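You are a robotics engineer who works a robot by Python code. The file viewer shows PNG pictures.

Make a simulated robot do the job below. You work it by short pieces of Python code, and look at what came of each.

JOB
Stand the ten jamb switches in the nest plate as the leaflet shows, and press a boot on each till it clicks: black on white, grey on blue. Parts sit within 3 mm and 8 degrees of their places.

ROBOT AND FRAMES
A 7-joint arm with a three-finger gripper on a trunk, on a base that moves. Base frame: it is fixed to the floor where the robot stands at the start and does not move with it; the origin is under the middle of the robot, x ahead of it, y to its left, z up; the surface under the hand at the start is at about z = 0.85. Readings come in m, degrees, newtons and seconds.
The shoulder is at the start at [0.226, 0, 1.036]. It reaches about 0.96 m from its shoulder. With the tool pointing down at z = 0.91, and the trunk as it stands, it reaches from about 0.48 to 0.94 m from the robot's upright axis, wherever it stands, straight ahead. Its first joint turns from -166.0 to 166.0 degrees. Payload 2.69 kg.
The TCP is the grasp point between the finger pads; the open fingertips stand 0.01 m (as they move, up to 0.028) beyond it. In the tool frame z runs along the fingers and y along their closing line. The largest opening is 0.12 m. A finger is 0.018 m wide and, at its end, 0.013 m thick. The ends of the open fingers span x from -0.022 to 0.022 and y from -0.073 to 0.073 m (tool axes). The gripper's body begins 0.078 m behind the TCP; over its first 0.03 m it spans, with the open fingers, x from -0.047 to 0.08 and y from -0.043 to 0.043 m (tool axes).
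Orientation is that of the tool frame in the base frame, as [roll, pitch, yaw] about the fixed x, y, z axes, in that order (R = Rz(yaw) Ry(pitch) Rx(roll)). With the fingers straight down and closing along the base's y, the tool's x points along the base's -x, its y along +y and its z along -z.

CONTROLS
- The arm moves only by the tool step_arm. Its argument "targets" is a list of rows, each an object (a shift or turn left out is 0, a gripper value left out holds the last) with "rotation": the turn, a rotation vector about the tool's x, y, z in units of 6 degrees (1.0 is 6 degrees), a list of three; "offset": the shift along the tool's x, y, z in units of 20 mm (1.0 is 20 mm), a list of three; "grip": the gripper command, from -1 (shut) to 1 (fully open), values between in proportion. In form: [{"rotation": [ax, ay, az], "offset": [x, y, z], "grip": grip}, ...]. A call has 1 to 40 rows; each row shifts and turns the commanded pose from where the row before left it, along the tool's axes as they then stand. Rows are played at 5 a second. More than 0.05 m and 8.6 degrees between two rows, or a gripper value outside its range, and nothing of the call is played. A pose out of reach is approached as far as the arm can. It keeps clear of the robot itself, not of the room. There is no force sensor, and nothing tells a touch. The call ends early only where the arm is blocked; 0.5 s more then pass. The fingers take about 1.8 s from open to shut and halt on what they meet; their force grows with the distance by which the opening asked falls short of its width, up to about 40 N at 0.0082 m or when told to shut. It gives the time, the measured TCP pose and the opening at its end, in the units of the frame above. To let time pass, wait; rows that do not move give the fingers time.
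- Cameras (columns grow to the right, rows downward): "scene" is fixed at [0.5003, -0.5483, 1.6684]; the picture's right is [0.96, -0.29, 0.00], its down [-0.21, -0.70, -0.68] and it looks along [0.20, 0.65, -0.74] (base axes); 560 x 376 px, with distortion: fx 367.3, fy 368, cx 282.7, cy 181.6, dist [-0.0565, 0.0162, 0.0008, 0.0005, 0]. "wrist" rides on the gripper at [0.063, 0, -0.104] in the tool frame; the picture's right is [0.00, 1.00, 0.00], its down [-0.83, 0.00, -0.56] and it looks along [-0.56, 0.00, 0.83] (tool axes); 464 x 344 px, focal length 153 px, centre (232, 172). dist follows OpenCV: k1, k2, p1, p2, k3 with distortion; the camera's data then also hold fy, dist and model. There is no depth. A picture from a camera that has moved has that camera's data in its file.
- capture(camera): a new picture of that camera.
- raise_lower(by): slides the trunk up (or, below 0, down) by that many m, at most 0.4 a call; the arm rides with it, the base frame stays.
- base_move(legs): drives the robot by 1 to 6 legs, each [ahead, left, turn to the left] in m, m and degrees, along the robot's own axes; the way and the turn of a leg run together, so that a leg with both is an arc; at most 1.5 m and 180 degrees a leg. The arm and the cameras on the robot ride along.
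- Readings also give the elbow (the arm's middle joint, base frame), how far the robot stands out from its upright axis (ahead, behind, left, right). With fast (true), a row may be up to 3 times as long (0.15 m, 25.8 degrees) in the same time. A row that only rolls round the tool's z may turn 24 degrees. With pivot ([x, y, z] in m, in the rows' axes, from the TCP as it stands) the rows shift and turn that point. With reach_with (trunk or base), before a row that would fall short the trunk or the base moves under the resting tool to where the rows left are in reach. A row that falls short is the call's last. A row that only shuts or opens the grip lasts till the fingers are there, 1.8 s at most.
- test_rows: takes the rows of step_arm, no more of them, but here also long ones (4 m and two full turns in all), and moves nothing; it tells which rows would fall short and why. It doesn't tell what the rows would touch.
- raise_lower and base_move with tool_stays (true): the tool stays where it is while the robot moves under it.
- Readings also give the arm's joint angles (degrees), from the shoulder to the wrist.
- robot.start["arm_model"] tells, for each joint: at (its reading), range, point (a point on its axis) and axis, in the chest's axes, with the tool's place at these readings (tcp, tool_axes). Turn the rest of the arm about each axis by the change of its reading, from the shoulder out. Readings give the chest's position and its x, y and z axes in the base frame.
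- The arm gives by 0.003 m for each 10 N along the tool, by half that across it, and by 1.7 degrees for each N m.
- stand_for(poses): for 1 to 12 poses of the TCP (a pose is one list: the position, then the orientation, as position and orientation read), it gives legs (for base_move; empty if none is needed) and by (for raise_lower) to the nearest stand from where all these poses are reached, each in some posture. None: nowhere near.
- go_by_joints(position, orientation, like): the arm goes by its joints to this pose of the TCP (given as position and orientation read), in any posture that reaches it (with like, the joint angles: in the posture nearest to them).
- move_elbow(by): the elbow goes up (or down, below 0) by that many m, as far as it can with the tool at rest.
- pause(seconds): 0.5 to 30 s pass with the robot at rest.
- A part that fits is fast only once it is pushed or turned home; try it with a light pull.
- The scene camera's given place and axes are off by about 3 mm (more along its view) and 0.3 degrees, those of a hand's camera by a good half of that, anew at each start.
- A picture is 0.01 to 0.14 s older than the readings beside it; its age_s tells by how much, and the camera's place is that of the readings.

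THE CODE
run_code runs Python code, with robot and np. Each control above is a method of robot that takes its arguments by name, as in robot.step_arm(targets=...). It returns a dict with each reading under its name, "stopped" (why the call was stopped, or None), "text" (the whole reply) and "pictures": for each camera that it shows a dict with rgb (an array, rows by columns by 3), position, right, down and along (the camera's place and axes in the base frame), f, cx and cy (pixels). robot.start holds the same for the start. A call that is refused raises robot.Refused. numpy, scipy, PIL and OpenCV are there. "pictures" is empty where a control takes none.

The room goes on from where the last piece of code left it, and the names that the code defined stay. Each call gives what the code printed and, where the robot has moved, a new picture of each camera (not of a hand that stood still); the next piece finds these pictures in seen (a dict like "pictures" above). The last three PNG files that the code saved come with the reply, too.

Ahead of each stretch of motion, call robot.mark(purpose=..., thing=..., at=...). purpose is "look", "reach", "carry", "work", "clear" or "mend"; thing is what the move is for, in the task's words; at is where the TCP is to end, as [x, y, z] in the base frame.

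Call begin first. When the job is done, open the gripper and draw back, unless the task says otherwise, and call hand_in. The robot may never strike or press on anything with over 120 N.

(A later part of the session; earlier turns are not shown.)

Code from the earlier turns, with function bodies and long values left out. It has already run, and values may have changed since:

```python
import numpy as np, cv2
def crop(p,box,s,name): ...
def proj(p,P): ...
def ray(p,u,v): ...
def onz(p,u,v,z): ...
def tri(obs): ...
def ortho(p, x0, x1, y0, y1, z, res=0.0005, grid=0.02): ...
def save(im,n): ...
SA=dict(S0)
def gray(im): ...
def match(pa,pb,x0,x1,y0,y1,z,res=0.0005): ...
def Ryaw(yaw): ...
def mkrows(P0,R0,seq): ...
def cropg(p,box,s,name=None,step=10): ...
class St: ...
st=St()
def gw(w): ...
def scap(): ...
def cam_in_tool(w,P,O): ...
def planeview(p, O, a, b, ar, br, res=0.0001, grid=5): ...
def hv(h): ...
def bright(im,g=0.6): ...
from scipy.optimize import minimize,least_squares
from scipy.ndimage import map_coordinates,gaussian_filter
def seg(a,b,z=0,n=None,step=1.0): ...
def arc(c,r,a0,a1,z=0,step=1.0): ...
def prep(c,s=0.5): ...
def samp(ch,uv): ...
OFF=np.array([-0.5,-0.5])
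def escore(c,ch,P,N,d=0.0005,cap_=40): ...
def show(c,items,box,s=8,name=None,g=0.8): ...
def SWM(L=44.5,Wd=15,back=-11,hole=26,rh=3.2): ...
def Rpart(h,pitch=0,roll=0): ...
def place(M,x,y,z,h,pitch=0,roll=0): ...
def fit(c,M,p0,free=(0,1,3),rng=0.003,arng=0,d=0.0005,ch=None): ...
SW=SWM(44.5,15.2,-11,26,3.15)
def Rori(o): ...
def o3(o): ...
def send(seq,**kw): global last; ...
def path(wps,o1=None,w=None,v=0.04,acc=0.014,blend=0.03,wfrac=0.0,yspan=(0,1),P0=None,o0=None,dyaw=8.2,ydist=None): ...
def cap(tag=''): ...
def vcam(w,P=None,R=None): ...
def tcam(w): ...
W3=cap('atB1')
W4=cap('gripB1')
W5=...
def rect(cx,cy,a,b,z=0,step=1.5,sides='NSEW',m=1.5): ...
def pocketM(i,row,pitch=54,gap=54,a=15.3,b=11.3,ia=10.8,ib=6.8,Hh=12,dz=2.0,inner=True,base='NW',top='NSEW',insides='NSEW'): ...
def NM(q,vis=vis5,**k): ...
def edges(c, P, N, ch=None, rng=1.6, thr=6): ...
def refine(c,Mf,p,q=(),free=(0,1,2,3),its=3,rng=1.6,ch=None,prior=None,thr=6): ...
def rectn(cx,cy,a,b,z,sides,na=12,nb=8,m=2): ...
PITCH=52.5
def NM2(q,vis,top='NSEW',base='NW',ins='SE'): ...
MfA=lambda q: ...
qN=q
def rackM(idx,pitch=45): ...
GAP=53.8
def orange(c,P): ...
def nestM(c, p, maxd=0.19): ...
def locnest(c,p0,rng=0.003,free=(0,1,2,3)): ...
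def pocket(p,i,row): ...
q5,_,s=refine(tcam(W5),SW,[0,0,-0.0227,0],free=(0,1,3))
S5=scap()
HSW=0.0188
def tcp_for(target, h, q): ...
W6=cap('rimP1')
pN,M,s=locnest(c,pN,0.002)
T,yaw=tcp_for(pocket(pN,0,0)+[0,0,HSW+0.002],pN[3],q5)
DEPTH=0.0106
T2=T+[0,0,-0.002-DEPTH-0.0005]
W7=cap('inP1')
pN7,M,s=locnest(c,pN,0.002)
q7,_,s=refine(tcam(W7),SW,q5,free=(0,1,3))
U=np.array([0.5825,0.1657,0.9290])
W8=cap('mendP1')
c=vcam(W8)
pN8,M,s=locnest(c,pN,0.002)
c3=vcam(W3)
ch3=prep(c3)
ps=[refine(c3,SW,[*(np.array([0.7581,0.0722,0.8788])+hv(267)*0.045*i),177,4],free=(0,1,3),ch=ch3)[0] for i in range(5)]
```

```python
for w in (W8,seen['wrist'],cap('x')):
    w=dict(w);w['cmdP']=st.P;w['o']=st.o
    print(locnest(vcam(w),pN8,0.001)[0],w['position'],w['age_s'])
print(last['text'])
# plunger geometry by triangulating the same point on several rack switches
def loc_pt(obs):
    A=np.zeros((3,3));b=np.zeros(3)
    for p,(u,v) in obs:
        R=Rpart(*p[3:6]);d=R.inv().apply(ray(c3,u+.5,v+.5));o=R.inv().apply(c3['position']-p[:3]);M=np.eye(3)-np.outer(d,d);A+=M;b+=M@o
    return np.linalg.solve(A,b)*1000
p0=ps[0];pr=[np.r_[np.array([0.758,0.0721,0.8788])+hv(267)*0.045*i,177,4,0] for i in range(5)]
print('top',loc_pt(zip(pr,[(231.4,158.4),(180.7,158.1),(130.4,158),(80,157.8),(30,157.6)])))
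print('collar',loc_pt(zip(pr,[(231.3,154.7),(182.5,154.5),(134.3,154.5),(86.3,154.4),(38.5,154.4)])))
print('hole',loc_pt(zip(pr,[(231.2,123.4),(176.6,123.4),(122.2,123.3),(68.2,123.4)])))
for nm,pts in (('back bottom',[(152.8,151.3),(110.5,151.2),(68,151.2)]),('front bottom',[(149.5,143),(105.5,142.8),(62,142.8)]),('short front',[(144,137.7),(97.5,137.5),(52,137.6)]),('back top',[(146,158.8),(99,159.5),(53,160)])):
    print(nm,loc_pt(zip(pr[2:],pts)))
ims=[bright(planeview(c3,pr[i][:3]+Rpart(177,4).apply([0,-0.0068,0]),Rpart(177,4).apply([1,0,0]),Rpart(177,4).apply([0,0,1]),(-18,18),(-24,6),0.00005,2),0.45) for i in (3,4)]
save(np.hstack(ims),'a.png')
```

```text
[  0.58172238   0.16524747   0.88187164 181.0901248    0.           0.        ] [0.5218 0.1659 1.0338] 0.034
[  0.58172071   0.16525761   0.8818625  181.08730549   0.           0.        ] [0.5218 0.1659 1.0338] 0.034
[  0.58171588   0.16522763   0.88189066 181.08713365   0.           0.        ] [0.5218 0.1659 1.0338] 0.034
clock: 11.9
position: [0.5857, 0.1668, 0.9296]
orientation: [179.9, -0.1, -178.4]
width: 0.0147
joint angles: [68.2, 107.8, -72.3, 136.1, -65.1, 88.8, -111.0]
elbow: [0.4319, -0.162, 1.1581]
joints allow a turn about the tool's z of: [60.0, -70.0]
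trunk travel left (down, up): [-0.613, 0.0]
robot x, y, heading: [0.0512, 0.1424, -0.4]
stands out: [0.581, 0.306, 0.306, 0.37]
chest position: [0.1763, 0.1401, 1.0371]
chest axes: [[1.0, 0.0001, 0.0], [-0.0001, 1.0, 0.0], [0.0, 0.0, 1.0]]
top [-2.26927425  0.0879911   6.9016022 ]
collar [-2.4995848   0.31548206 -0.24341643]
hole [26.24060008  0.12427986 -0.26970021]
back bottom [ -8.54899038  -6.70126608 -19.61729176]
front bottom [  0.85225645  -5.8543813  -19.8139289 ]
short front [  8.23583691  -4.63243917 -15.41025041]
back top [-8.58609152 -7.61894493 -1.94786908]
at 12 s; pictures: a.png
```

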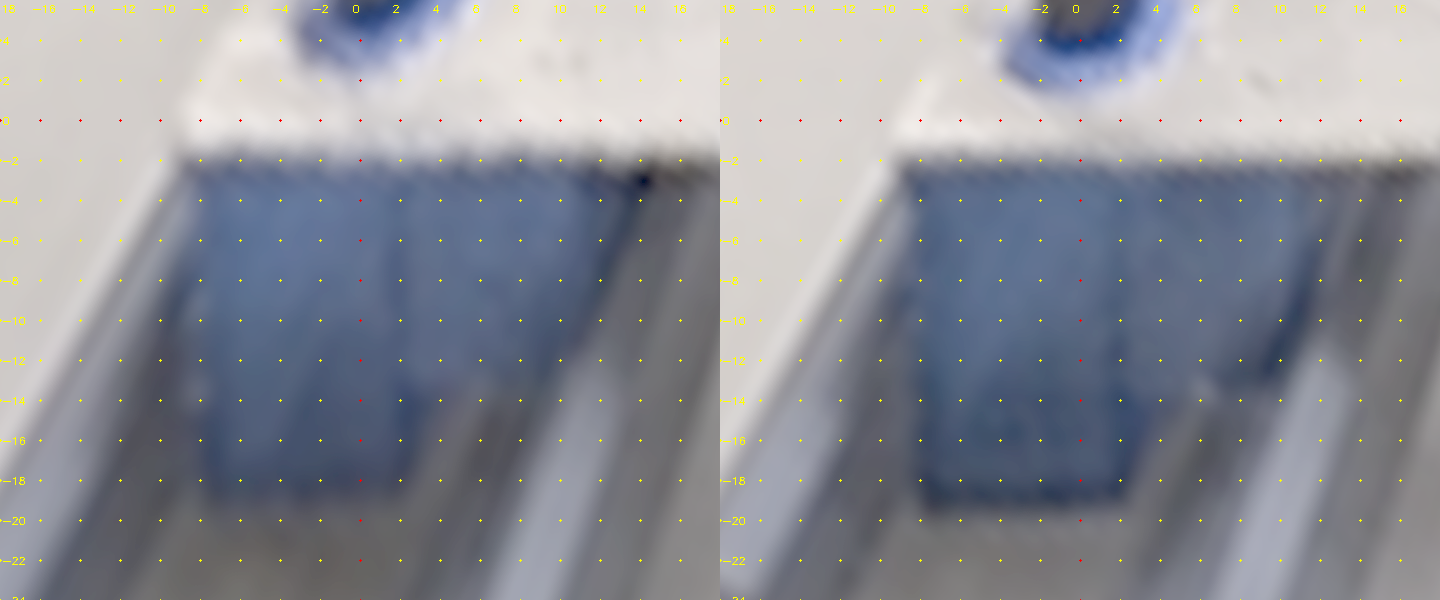

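```python
def pv(w,pn,i,row,z,ar=(-18,18),br=(-20,20),res=0.0001):
    c=vcam(w);O=pocket(pn,i,row)+[0,0,z];h=pn[3]+180*row
    return bright(planeview(c,O,hv(h-90),hv(h),ar,br,res,5),0.55)
pN5=locnest(vcam(W5),[0.5845,0.165,0.885,181.4],0.001)[0]
save(np.vstack([np.hstack([pv(W5,pN5,1,0,0),pv(W6,pN,1,0,0),pv(W6,pN,2,0,0),pv(W6,pN,3,0,0)]),np.hstack([pv(W8,pN8,0,1,0),pv(W6,pN,0,1,0),pv(W6,pN,2,1,0),pv(W6,pN,3,1,0)])]),'a.png')
save(bright(cropg(W7,(265,120,410,205),10,step=5),0.6),'b.png')
save(bright(cropg(W3,(305,108,464,175),9,step=5),0.7),'c.png')
```

```text
at 12 s; pictures: a.png, b.png, c.png
```

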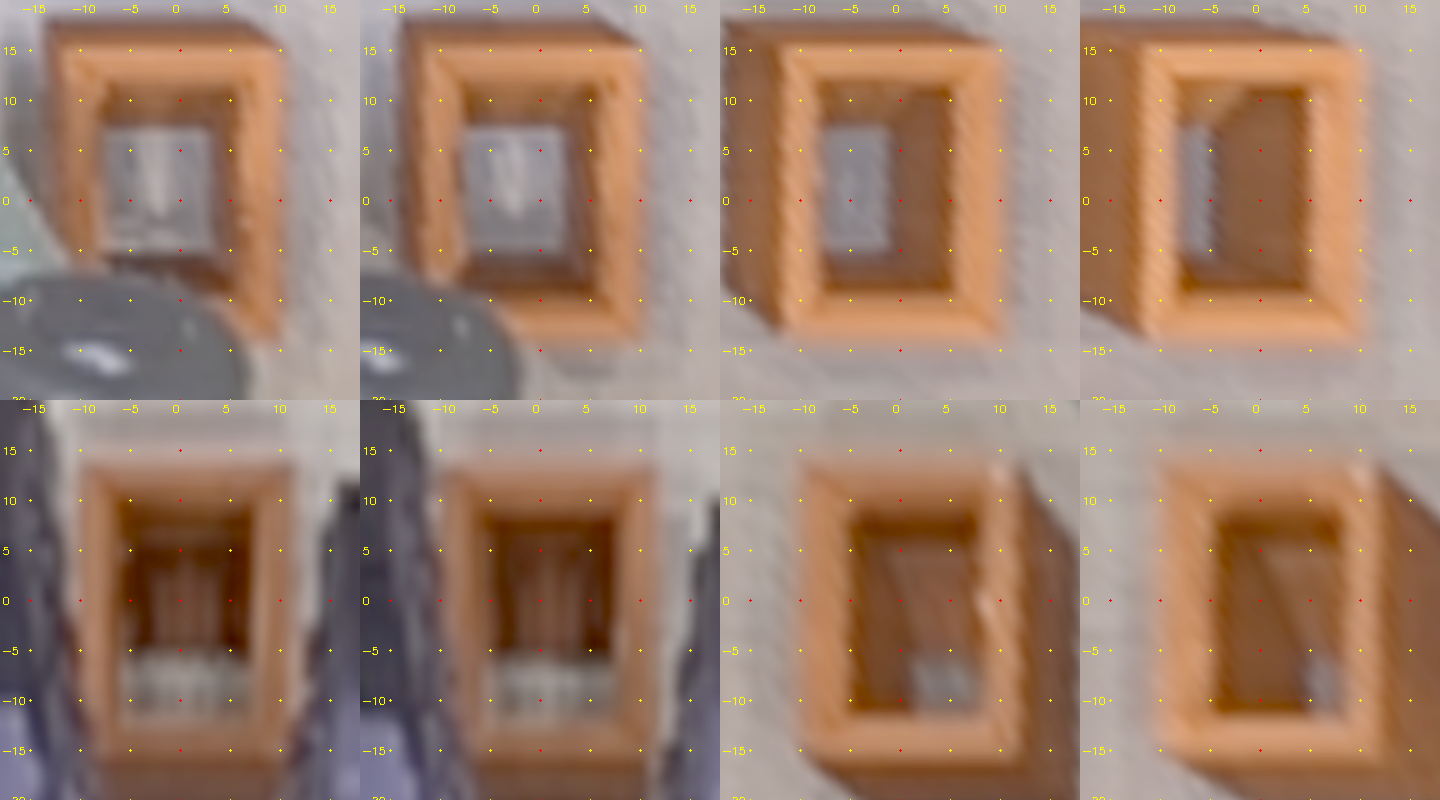

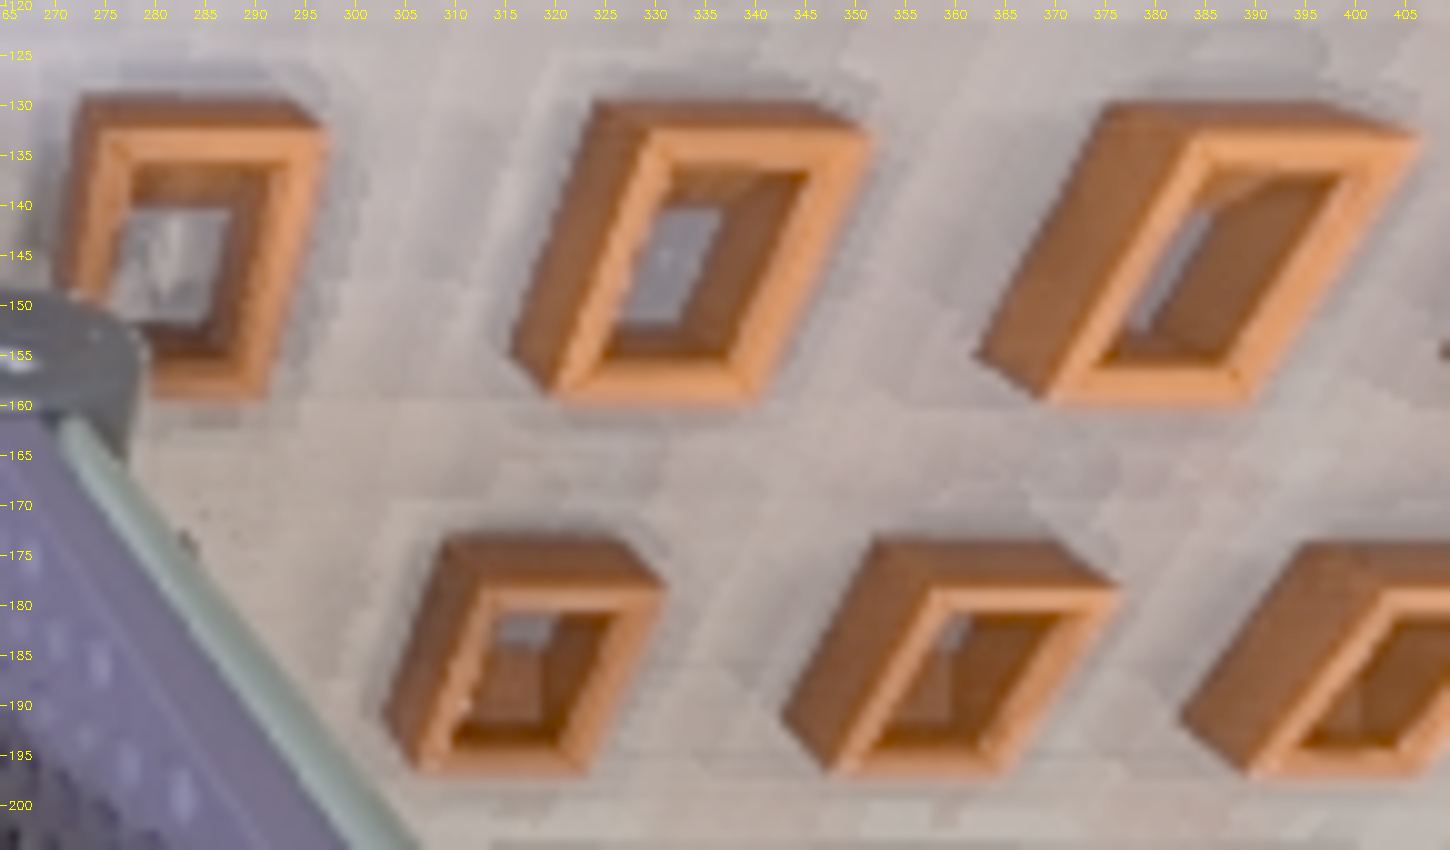

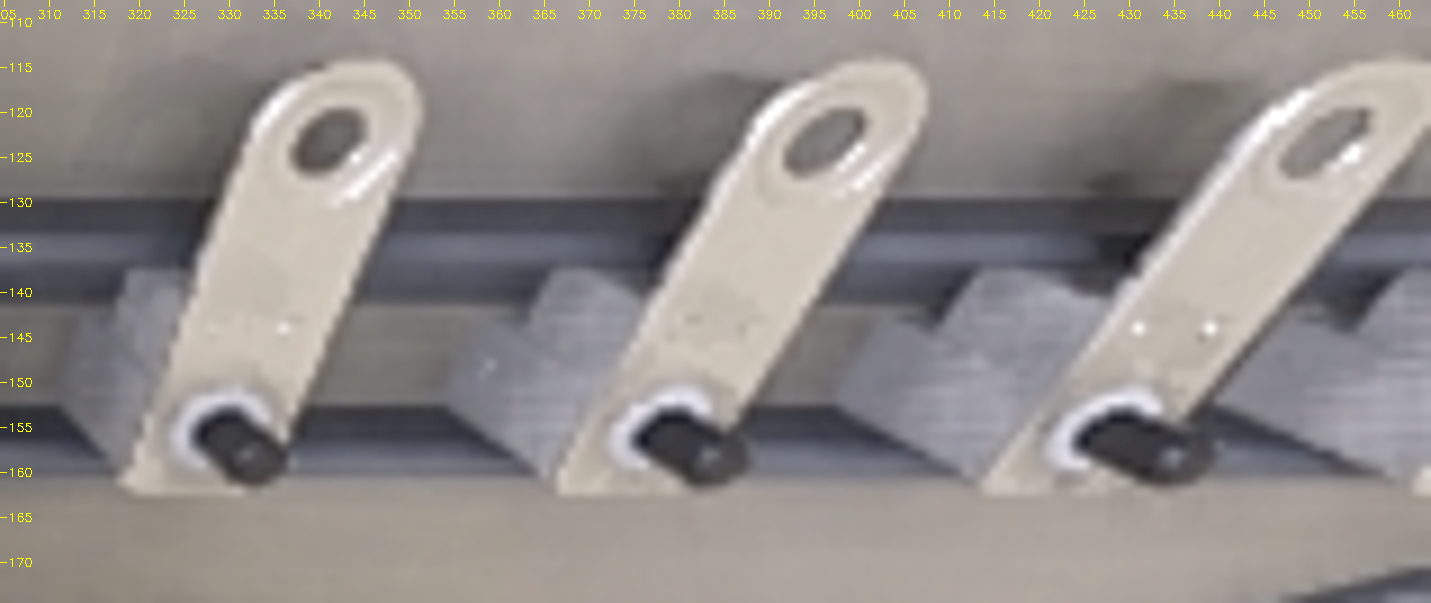

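```python
def planeview(p,O,a,b,ar,br,res=0.0001,grid=5):
    A=np.arange(ar[0],ar[1],res*1000)/1000;B=np.arange(br[1],br[0],-res*1000)/1000
    BB,AA=np.meshgrid(B,A,indexing='ij')
    P=np.array(O)+AA[...,None]*np.array(a)+BB[...,None]*np.array(b)
    uv=(proj(p,P)+OFF).astype(np.float32);im=np.ascontiguousarray(cv2.remap(p['rgb'],uv[...,0],uv[...,1],cv2.INTER_CUBIC))
    if grid:
        for x in np.arange(np.ceil(ar[0]/grid)*grid,ar[1],grid):
            c=int(round((x-ar[0])/res/1000));cv2.putText(im,'%d'%x,(c-8,12),0,0.35,(255,255,0),1)
            for y in np.arange(np.ceil(br[0]/grid)*grid,br[1],grid):
                r_=int(round((br[1]-y)/res/1000));cv2.circle(im,(c,r_),1,(255,0,0) if x==0 or y==0 else (255,255,0),-1)
                if x==np.ceil(ar[0]/grid)*grid: cv2.putText(im,'%d'%y,(2,r_+4),0,0.35,(255,255,0),1)
    return im
def SWF(q):
    back,tip,rh,cx,rc,zc,rp,zp,w=q
    return np.vstack([seg((back+1.5,-w),(26,-w),n=30),arc((tip-7.6,0),7.6,-90,90),seg((26,w),(back+1.5,w),n=30),seg((back,6),(back,3.5),n=5),seg((back,-3.5),(back,-6),n=5),arc((26,0),3.15,0,360,step=0.5)+np.r_[0,0,0,0,0]+np.c_[arc((0,0),3.15,0,360,step=0.5)[:,:2]*(rh/3.15-1),np.zeros((39,3))],
      np.c_[cx+rc*np.cos(AA_),rc*np.sin(AA_),np.full(len(AA_),zc),np.cos(AA_),np.sin(AA_)],np.c_[cx+rp*np.cos(AB_),rp*np.sin(AB_),np.full(len(AB_),zp),np.cos(AB_),np.sin(AB_)]])
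AA_=np.radians(np.linspace(-110,110,24));AB_=np.radians(np.linspace(110,250,16))
qS=[-10.8,33.6,3.15,-2.5,4.6,0.3,2.7,6.5,7.6]
def multi(views,Mf,q,free,its=3):
    # shared shape q, one pose per (camera,pose)
    ps=[np.array(p,float) for c,p in views];chs=[prep(c) for c,p in views];q=np.array(q,float);fr=list(free);sc=np.array([1e-3]*3+[1]*3)[fr];nf=len(fr)
    for it in range(its):
        E=[edges(c,*place(Mf(q),*p),ch=ch,rng=1.2) for (c,_),p,ch in zip(views,ps,chs)]
        def res(x):
            M=Mf(q+x[:len(q)]);o=[0.02*x]
            for k,((c,_),p,(e,n,ok)) in enumerate(zip(views,ps,E)):
                pp=p.copy();pp[fr]+=x[len(q)+k*nf:len(q)+(k+1)*nf]*sc
                o.append((((proj(c,place(M,*pp)[0])+OFF-e)*n).sum(1))[ok])
            return np.concatenate(o)
        o=least_squares(res,np.zeros(len(q)+nf*len(ps)),loss='cauchy',f_scale=0.25)
        for k,p in enumerate(ps): p[fr]+=o.x[len(q)+k*nf:len(q)+(k+1)*nf]*sc
        q=q+o.x[:len(q)]
    return q,ps,np.median(np.abs(o.fun))
qS,ps,s=multi([(c3,p) for p in pr[:4]],SWF,qS,(0,1,3,4));print(qS,s);print(np.array(ps))
SW2=SWF(qS)
ims=[]
for w,p0 in ((W3,[0,0,-0.0227,0,0]),(W6,[0,0,-0.0227,0,0]),(W7,[-0.0005,0,-0.0215,0,14]),(W8,[-0.0005,0,-0.0215,0,14])):
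    q_,_,s=refine(tcam(w),SW2,p0,free=(0,1,2,3,4),rng=1.0);print(np.round(q_*[1000,1000,1000,1,1,1],2),s)
    ims.append(show(tcam(w),[(SW2,q_)],(216,108,246,170),12))
save(np.hstack(ims),'a.png')
ims=[bright(planeview(c3,p[:3]+Rpart(*p[3:]).apply([0,-0.0065,0]),Rpart(*p[3:]).apply([1,0,0]),Rpart(*p[3:]).apply([0,0,1]),(-18,18),(-24,6),0.00005,2),0.45) for p in ps[3:4]]
pw=refine(c3,SW2,[0.7660,0.2075,0.8788,177,4],free=(0,1,3,4),rng=2)[0];pw=refine(c3,SW2,fit(c3,SW2,[0.7675,0.2525,0.8788,177,4],rng=0.003)[0],free=(0,1,3,4))[0];print(pw)
p=pw;ims.append(bright(planeview(c3,p[:3]+Rpart(*p[3:]).apply([0,0.0065,0]),Rpart(*p[3:]).apply([1,0,0]),Rpart(*p[3:]).apply([0,0,1]),(-18,18),(-24,6),0.00005,2),0.8))
save(np.hstack(ims),'b.png')
```

```text
[-10.10991817  33.41197876   3.18864394  -2.63900256   4.34402529   0.62889796   2.78306512   8.01628514   7.70408455] 0.09965085300196339
[[  0.75858224   0.07205491   0.8788     177.02487172  10.07404046   0.        ]
 [  0.75551177   0.02715107   0.8788     177.01510495   3.85220178   0.        ]
 [  0.75311182  -0.01755507   0.8788     177.74617925   4.55439921   0.        ]
 [  0.75064531  -0.06200677   0.8788     178.2139464    4.23080797   0.        ]]
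[ -0.81   0.13 -23.14   0.2    6.21   0.  ] (np.float64(0.10139574121407116), np.float64(0.9883720930232558))
[  0.28   0.01 -22.19   0.23  -0.52   0.  ] (np.float64(0.22777057181451738), np.float64(0.8662790697674418))
[  0.57  -0.05 -18.94  -0.02  12.67   0.  ] (np.float64(0.1994895607434109), np.float64(0.9825581395348837))
[  0.74  -0.02 -18.33  -0.09  14.08   0.  ] (np.float64(0.20276925852536998), np.float64(0.9593023255813954))
[  0.76840381   0.25384664   0.8788     174.73971441   5.68329651   0.        ]
at 12 s; pictures: a.png, b.png
```

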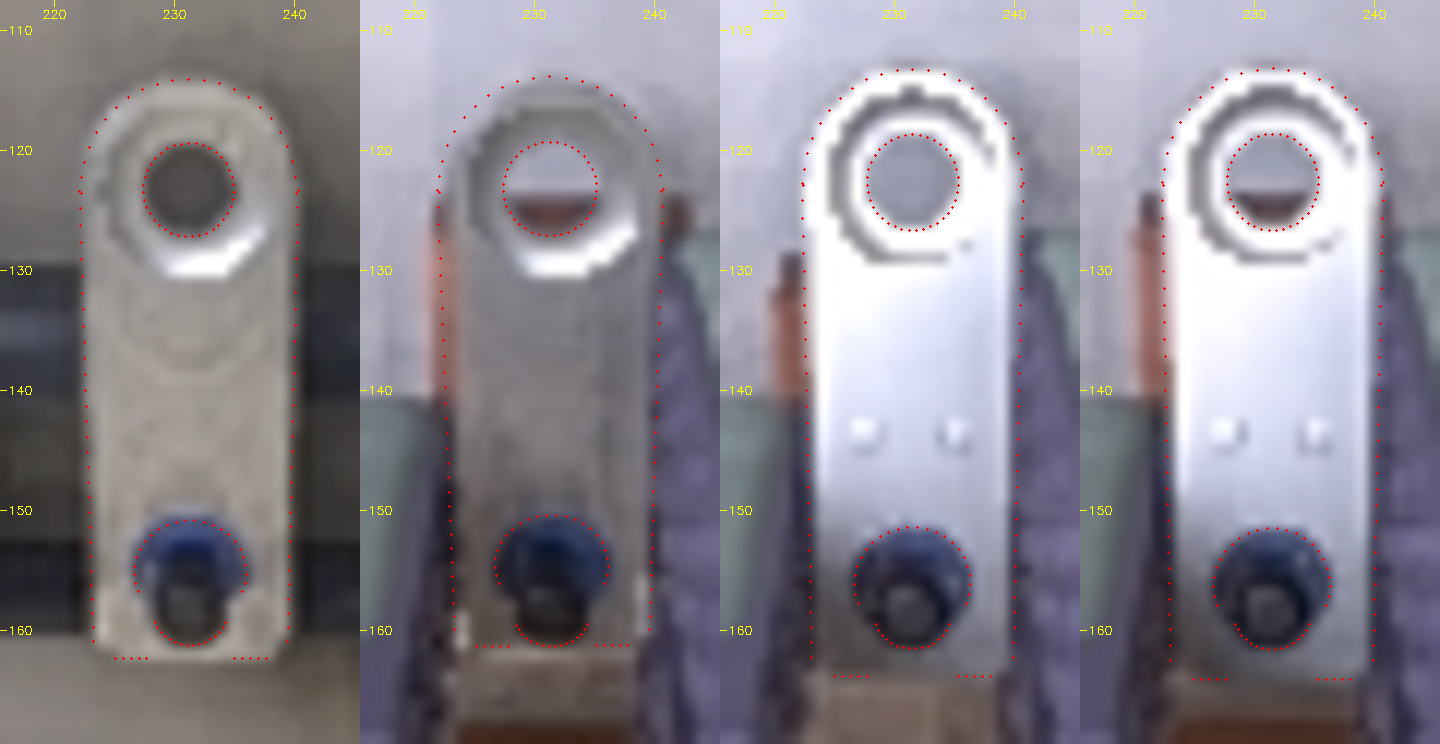

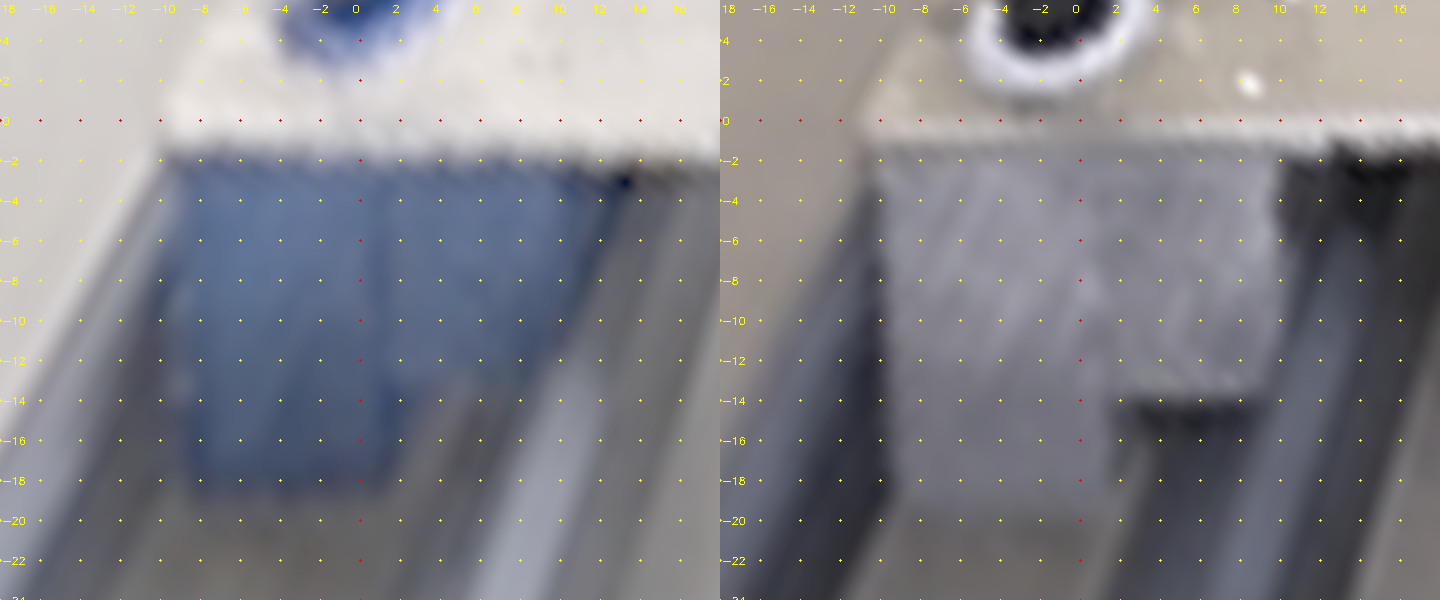

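```python
def tool_for(pos,h,q,pitch=0):
    R=Rpart(h,pitch)*Rpart(*q[3:6]).inv();e=R.as_euler('xyz',degrees=True)
    yaw=e[2]+360*np.round((h-q[3]-e[2])/360)
    return np.array(pos)-R.apply(q[:3]),np.array([yaw,e[1],e[0]])
def Rup(o): o=o3(o);return Rpart(o[0],o[1],o[2])
def rel(w,q,pn,i,row):
    # held part against its pocket, in the pocket's axes (x toward the tab), mm
    Rn=Rpart(pn[3]+180*row);R=Rup(w['o']);P=w['cmdP']+R.apply(q[:3])
    e=(Rn.inv()*R*Rpart(*q[3:6])).as_euler('xyz',degrees=True)
    return np.round(Rn.inv().apply(P-pocket(pn,i,row))*1000,2),np.round(e,2)
HSW=0.0193
qm=np.array([0.0006,0,-0.0187,0,12.7,0])
pNa=np.array([0.5835,0.1656,0.8828,181.2,0,0])
T,o=tool_for(pocket(pNa,0,0)+hv(181.2)*0.0016+[0,0,HSW+0.003],181.2,qm);print(T,o)
robot.mark(purpose='mend',thing='blue jamb switch',at=T.tolist())
send(path([T],o,v=0.008,acc=0.005,dyaw=4))
W9=cap('mend2');c=vcam(W9);pN9,M,s=locnest(c,pNa,0.003);print(pN9,s,len(M))
print(rel(W9,qm,pN9,0,0))
show(c,[(M,pN9)],(180,70,380,190),7,'a.png')
```

```text
[0.58659577 0.16566485 0.92321059] [181.2 -12.7   0. ]
t 13.1 cmd [0.5866 0.1657 0.9232] [181.2 -12.7   0. ] err mm [1.4 0.8 0.5] deg [ 0.  -0.2 -0. ] w 0.0147 j [62.9, 106.8, -78.1, 127.6, -58.3, 94.2, -114.6] 
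[  0.58222484   0.16600815   0.88287198 181.12159099   0.           0.        ] (np.float64(0.1013320766396476), np.float64(0.9411764705882353)) 459
(array([ 0.33,  0.44, 22.23]), array([0.  , 0.  , 0.08]))
at 13 s; pictures: scene, wrist, a.png
```

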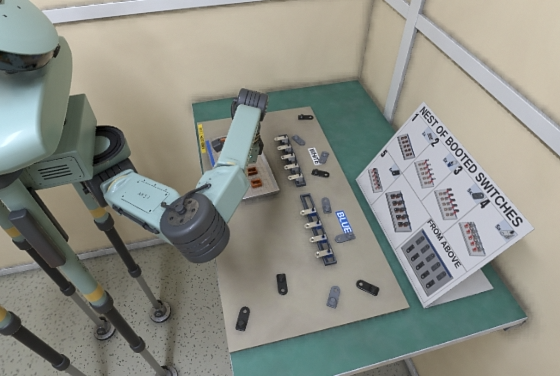

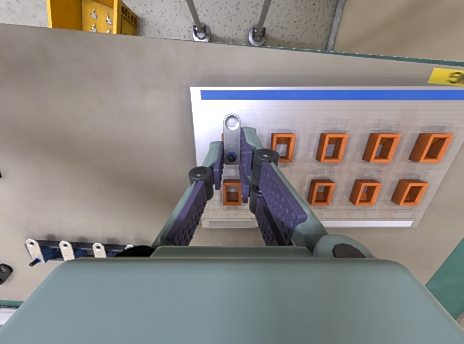

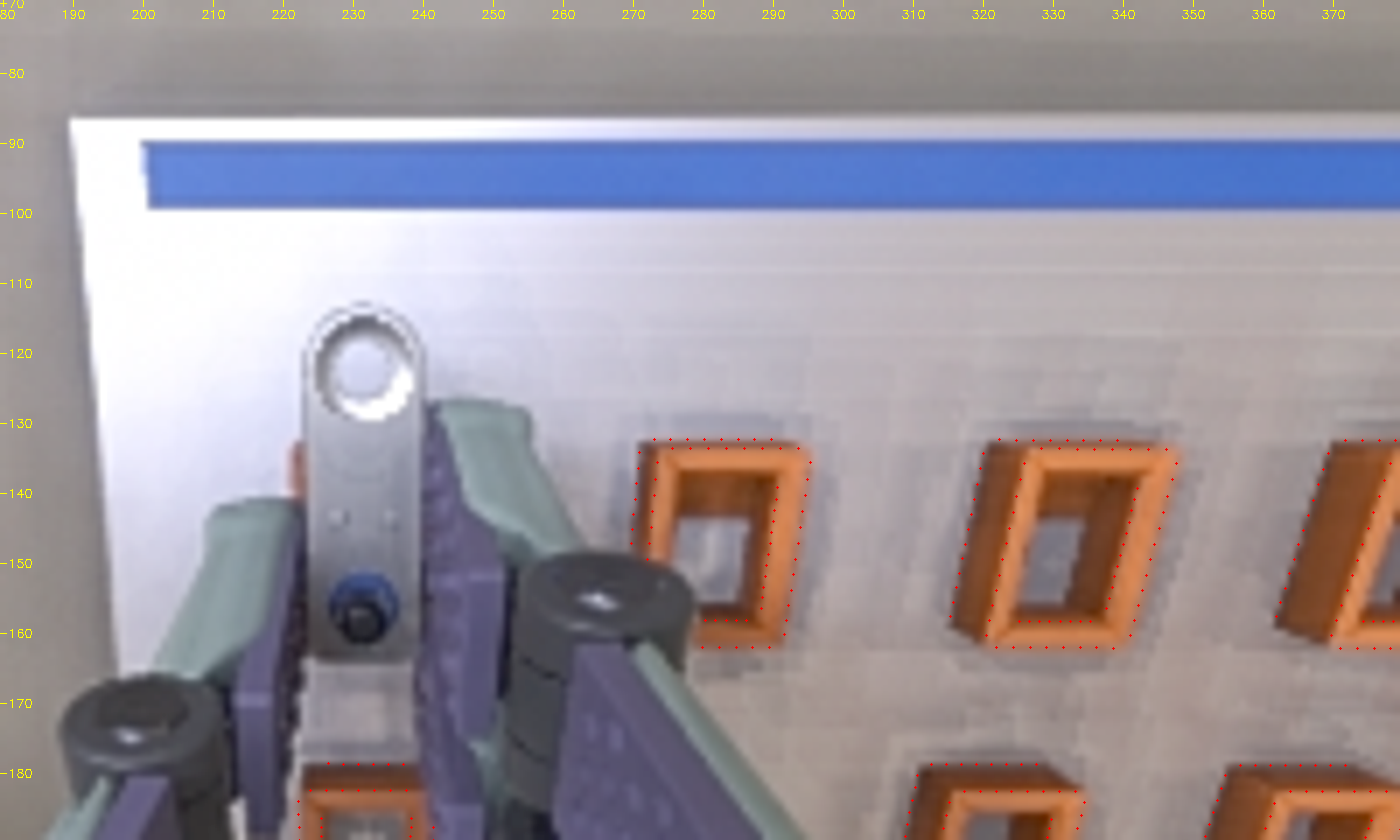

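```python
ims=[]
for w,p0 in ((W3,[0,0,-0.0227,0,0]),(W4,[0,0,-0.0227,0,0]),(W6,[0,0,-0.0227,0,0]),(W8,qm),(W9,qm)):
    q_,_,s=refine(tcam(w),SW2,p0,free=(0,1,2,3,4,5),rng=1.0);print(np.round(q_*[1000,1000,1000,1,1,1],2),s)
    ims.append(bright(cropg(w,(221,146,243,167),13,step=2),0.6))
    im=w['rgb'].astype(float).sum(2)
    print([ (v,round(float((np.arange(226,238)*np.clip(im[v,226:238].max()-im[v,226:238],0,None)).sum()/np.clip(im[v,226:238].max()-im[v,226:238],0,None).sum()),2)) for v in (152,153,160,161)])
save(np.hstack(ims),'a.png')
save(np.hstack([pv(W9,pN9,1,0,0),pv(W9,pN9,2,0,0),pv(W9,pN9,0,1,0),pv(W9,pN9,2,1,0)]),'b.png')
```

```text
[ -0.82   0.12 -23.17   0.21   6.14  -0.47] (np.float64(0.09948762593261927), np.float64(0.9883720930232558))
[(152, 231.59), (153, 231.46), (160, 231.52), (161, 231.59)]
[ -0.67  -0.09 -23.46  -0.3    2.89  -0.51] (np.float64(0.10316437021503136), np.float64(0.9651162790697675))
[(152, 231.11), (153, 231.36), (160, 231.18), (161, 231.58)]
[  0.34   0.09 -22.12   0.19  -0.8    1.64] (np.float64(0.20891041668773053), np.float64(0.872093023255814))
[(152, 230.57), (153, 230.86), (160, 231.1), (161, 231.24)]
[  0.87  -0.2  -18.47   0.74  18.78 -11.19] (np.float64(0.17925675318290163), np.float64(0.9186046511627907))
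[(152, 230.96), (153, 231.03), (160, 230.54), (161, 230.23)]
[  0.24   0.35 -19.15  -0.93  13.     2.71] (np.float64(0.18458006995943704), np.float64(0.6569767441860465))
[(152, 230.62), (153, 230.74), (160, 230.91), (161, 230.61)]
at 13 s; pictures: a.png, b.png
```

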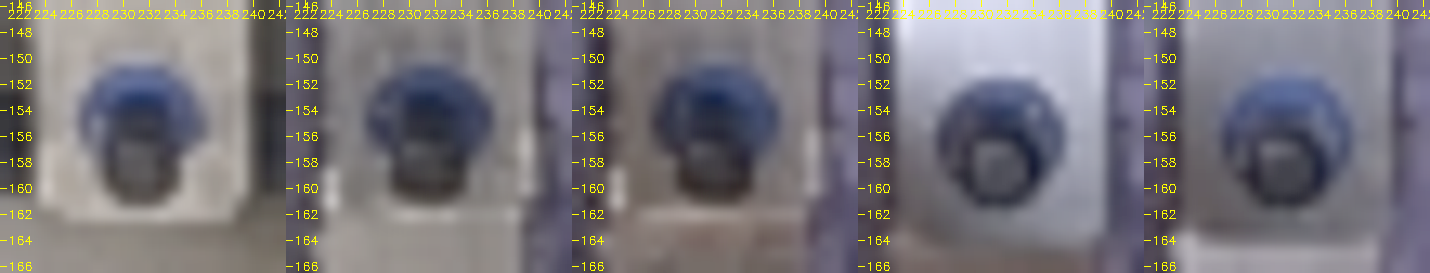

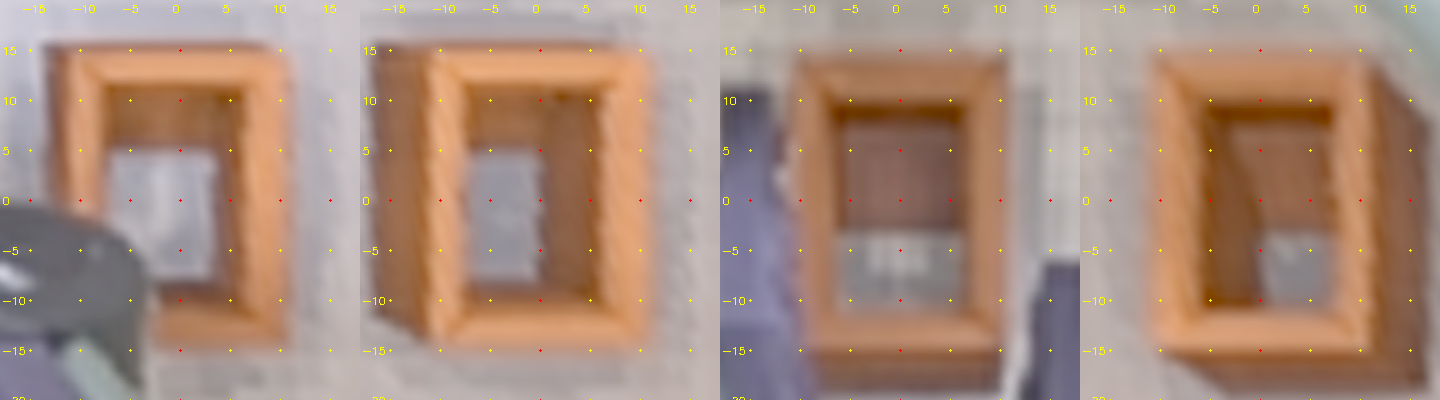

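```python
T=st.P+hv(181.2)*0.0016+[0,0,-0.0064]
robot.mark(purpose='mend',thing='blue jamb switch',at=T.tolist())
send([(st.P+hv(181.2)*0.0016+[0,0,-0.001],st.o,None),(T+[0,0,0.0027],st.o,None),(T,st.o,None)])
W10=cap('mend3');c=vcam(W10);pN10,M,s=locnest(c,pN9,0.003);print(pN10,s,len(M))
print(rel(W10,qm,pN10,0,0))
save(np.hstack([cropg(W9,(205,105,260,195),10),cropg(W10,(205,105,260,195),10)]),'a.png')
```

```text
t 14.1 cmd [0.585  0.1656 0.9168] [181.2 -12.7   0. ] err mm [ 2.   2.7 -0.3] deg [ 0.09  0.2  -0.12] w 0.0147 j [62.8, 106.2, -79.0, 127.9, -58.8, 93.8, -114.6] 
[  0.58222535   0.16523598   0.88319822 181.23508522   0.           0.        ] (np.float64(0.11334458061154566), np.float64(0.9562363238512035)) 457
(array([ 1.92, -0.34, 15.5 ]), array([-0.  ,  0.  , -0.04]))
at 14 s; pictures: scene, wrist, a.png
```

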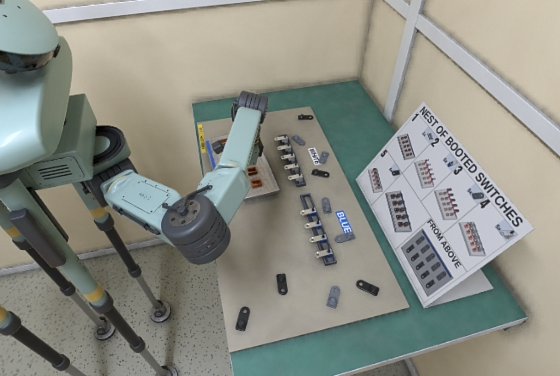

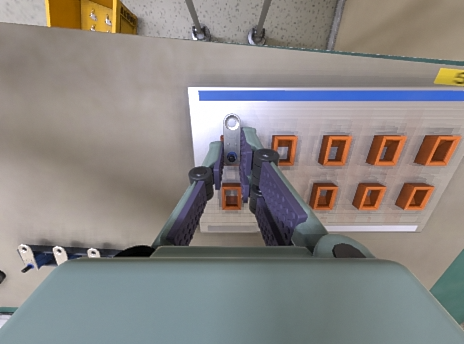

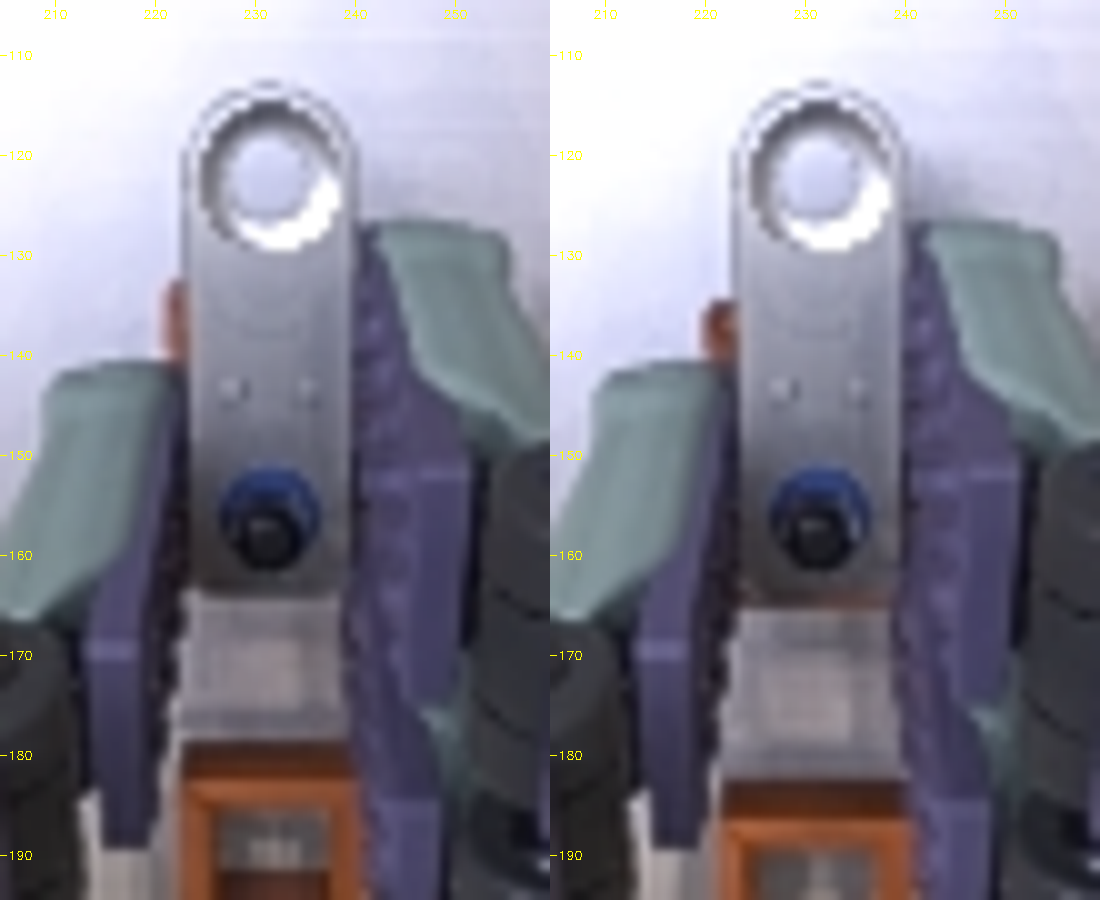

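```python
T1=st.P-hv(181.2)*0.0018+[0,0,-0.0003];T=T1+[0,0,-0.0024]
robot.mark(purpose='mend',thing='blue jamb switch',at=T.tolist())
send([(T1,st.o,None),(T,st.o,None)])
W11=cap('mend4');c=vcam(W11);pN11,M,s=locnest(c,pN10,0.002);print(pN11,s,len(M))
rr=rel(W11,qm,pN11,0,0);print(rr)
ims=[cropg(W11,(205,105,260,195),9)]
if rr[0][2]<13.8:
    robot.mark(purpose='clear',thing='blue jamb switch',at=T.tolist())
    send([(st.P,st.o,0.028)])
    W12=cap('mend5');c=vcam(W12);pN12,M,s=locnest(c,pN10,0.002);print(pN12,s,len(M))
    ps_,_=fit(c,SW2,[*(pocket(pN12,0,0)+[0,0,0.008]),181.2],free=(0,1,2,3),rng=0.002)
    ps_,_,s=refine(c,SW2,ps_,free=(0,1,2,3));print((ps_[:3]-pocket(pN12,0,0))*1000,ps_[3:],s)
    ims.append(show(c,[(SW2,ps_)],(205,105,260,195),9))
save(np.hstack(ims),'a.png')
```

```text
t 14.7 cmd [0.5868 0.1657 0.9141] [181.2 -12.7   0. ] err mm [0.4 1.2 1.2] deg [ 0.1   0.1  -0.02] w 0.0147 j [62.7, 106.1, -79.3, 127.9, -59.2, 93.7, -114.7] 
[  0.58269862   0.16560062   0.8823982  181.24836167   0.           0.        ] (np.float64(0.10379357674074047), np.float64(0.9407894736842105)) 456
(array([ 0.6 ,  0.02, 13.6 ]), array([ 0.  ,  0.  , -0.05]))
t 15.5 cmd [0.5868 0.1657 0.9141] [181.2 -12.7   0. ] err mm [0.4 1.3 1.2] deg [ 0.1   0.1  -0.02] w 0.0275 j [62.7, 106.1, -79.3, 127.9, -59.2, 93.7, -114.6] 
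[  0.58275209   0.16557821   0.882302   181.2431972    0.           0.        ] (np.float64(0.10669251156578619), np.float64(0.9463087248322147)) 447
[1.46817777 0.00494464 5.51234085] [182.44574241   0.           0.        ] (np.float64(0.2927898613155272), np.float64(0.7906976744186046))
at 16 s; pictures: scene, wrist, a.png
```

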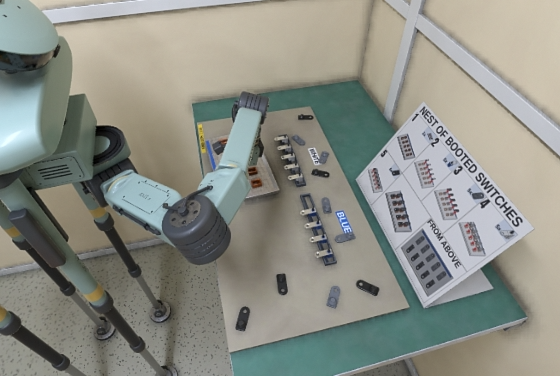

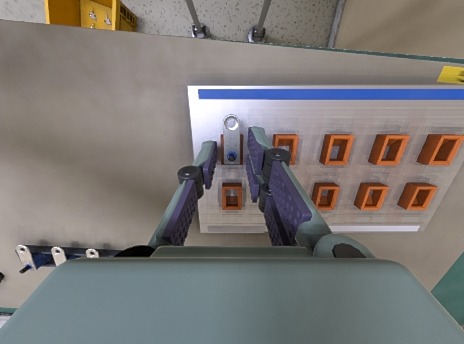

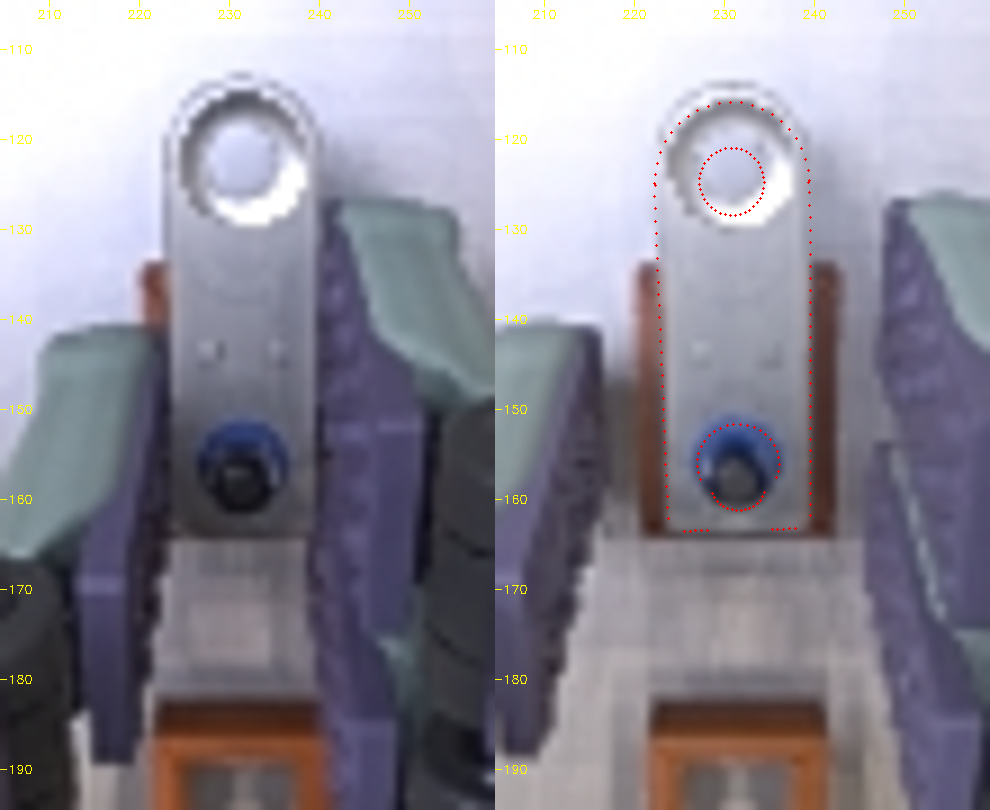

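```python
ims=[]
for w,pn in ((W11,pN11),(W12,pN12)):
    c=vcam(w)
    for z0 in (0.010,0.0135):
        ps_,_,s=refine(c,SW2,[*(pocket(pn,0,0)+[-0.0006,0,z0]),181.2],free=(0,1,2,3),rng=1.0,thr=4);print((ps_[:3]-pocket(pn,0,0))*1000,ps_[3:],s)
    ims.append(show(c,[(SW2,ps_)],(215,108,248,170),14))
    ims.append(cropg(w,(215,108,248,170),14,step=2))
save(np.hstack(ims),'a.png')
S12=scap();u,v=proj(S12,pocket(pN12,0,0));cropg(S12,(u-40,v-50,u+50,v+25),12,'b.png')
```

```text
[ 1.05359145 -0.1218157   6.88517161] [181.8641668   0.          0.       ] (np.float64(0.3698045289476662), np.float64(0.7906976744186046))
[-0.63255449 -0.09465975 14.00436464] [180.48917791   0.           0.        ] (np.float64(0.31722209632601817), np.float64(0.7267441860465116))
[ 0.21724307 -0.04970438  8.81111554] [182.00267797   0.           0.        ] (np.float64(0.20769144815605964), np.float64(0.6104651162790697))
[ 0.24038159 -0.05627243  8.71018734] [182.0072983   0.          0.       ] (np.float64(0.20057852232582146), np.float64(0.6104651162790697))
at 16 s; pictures: a.png, b.png
```

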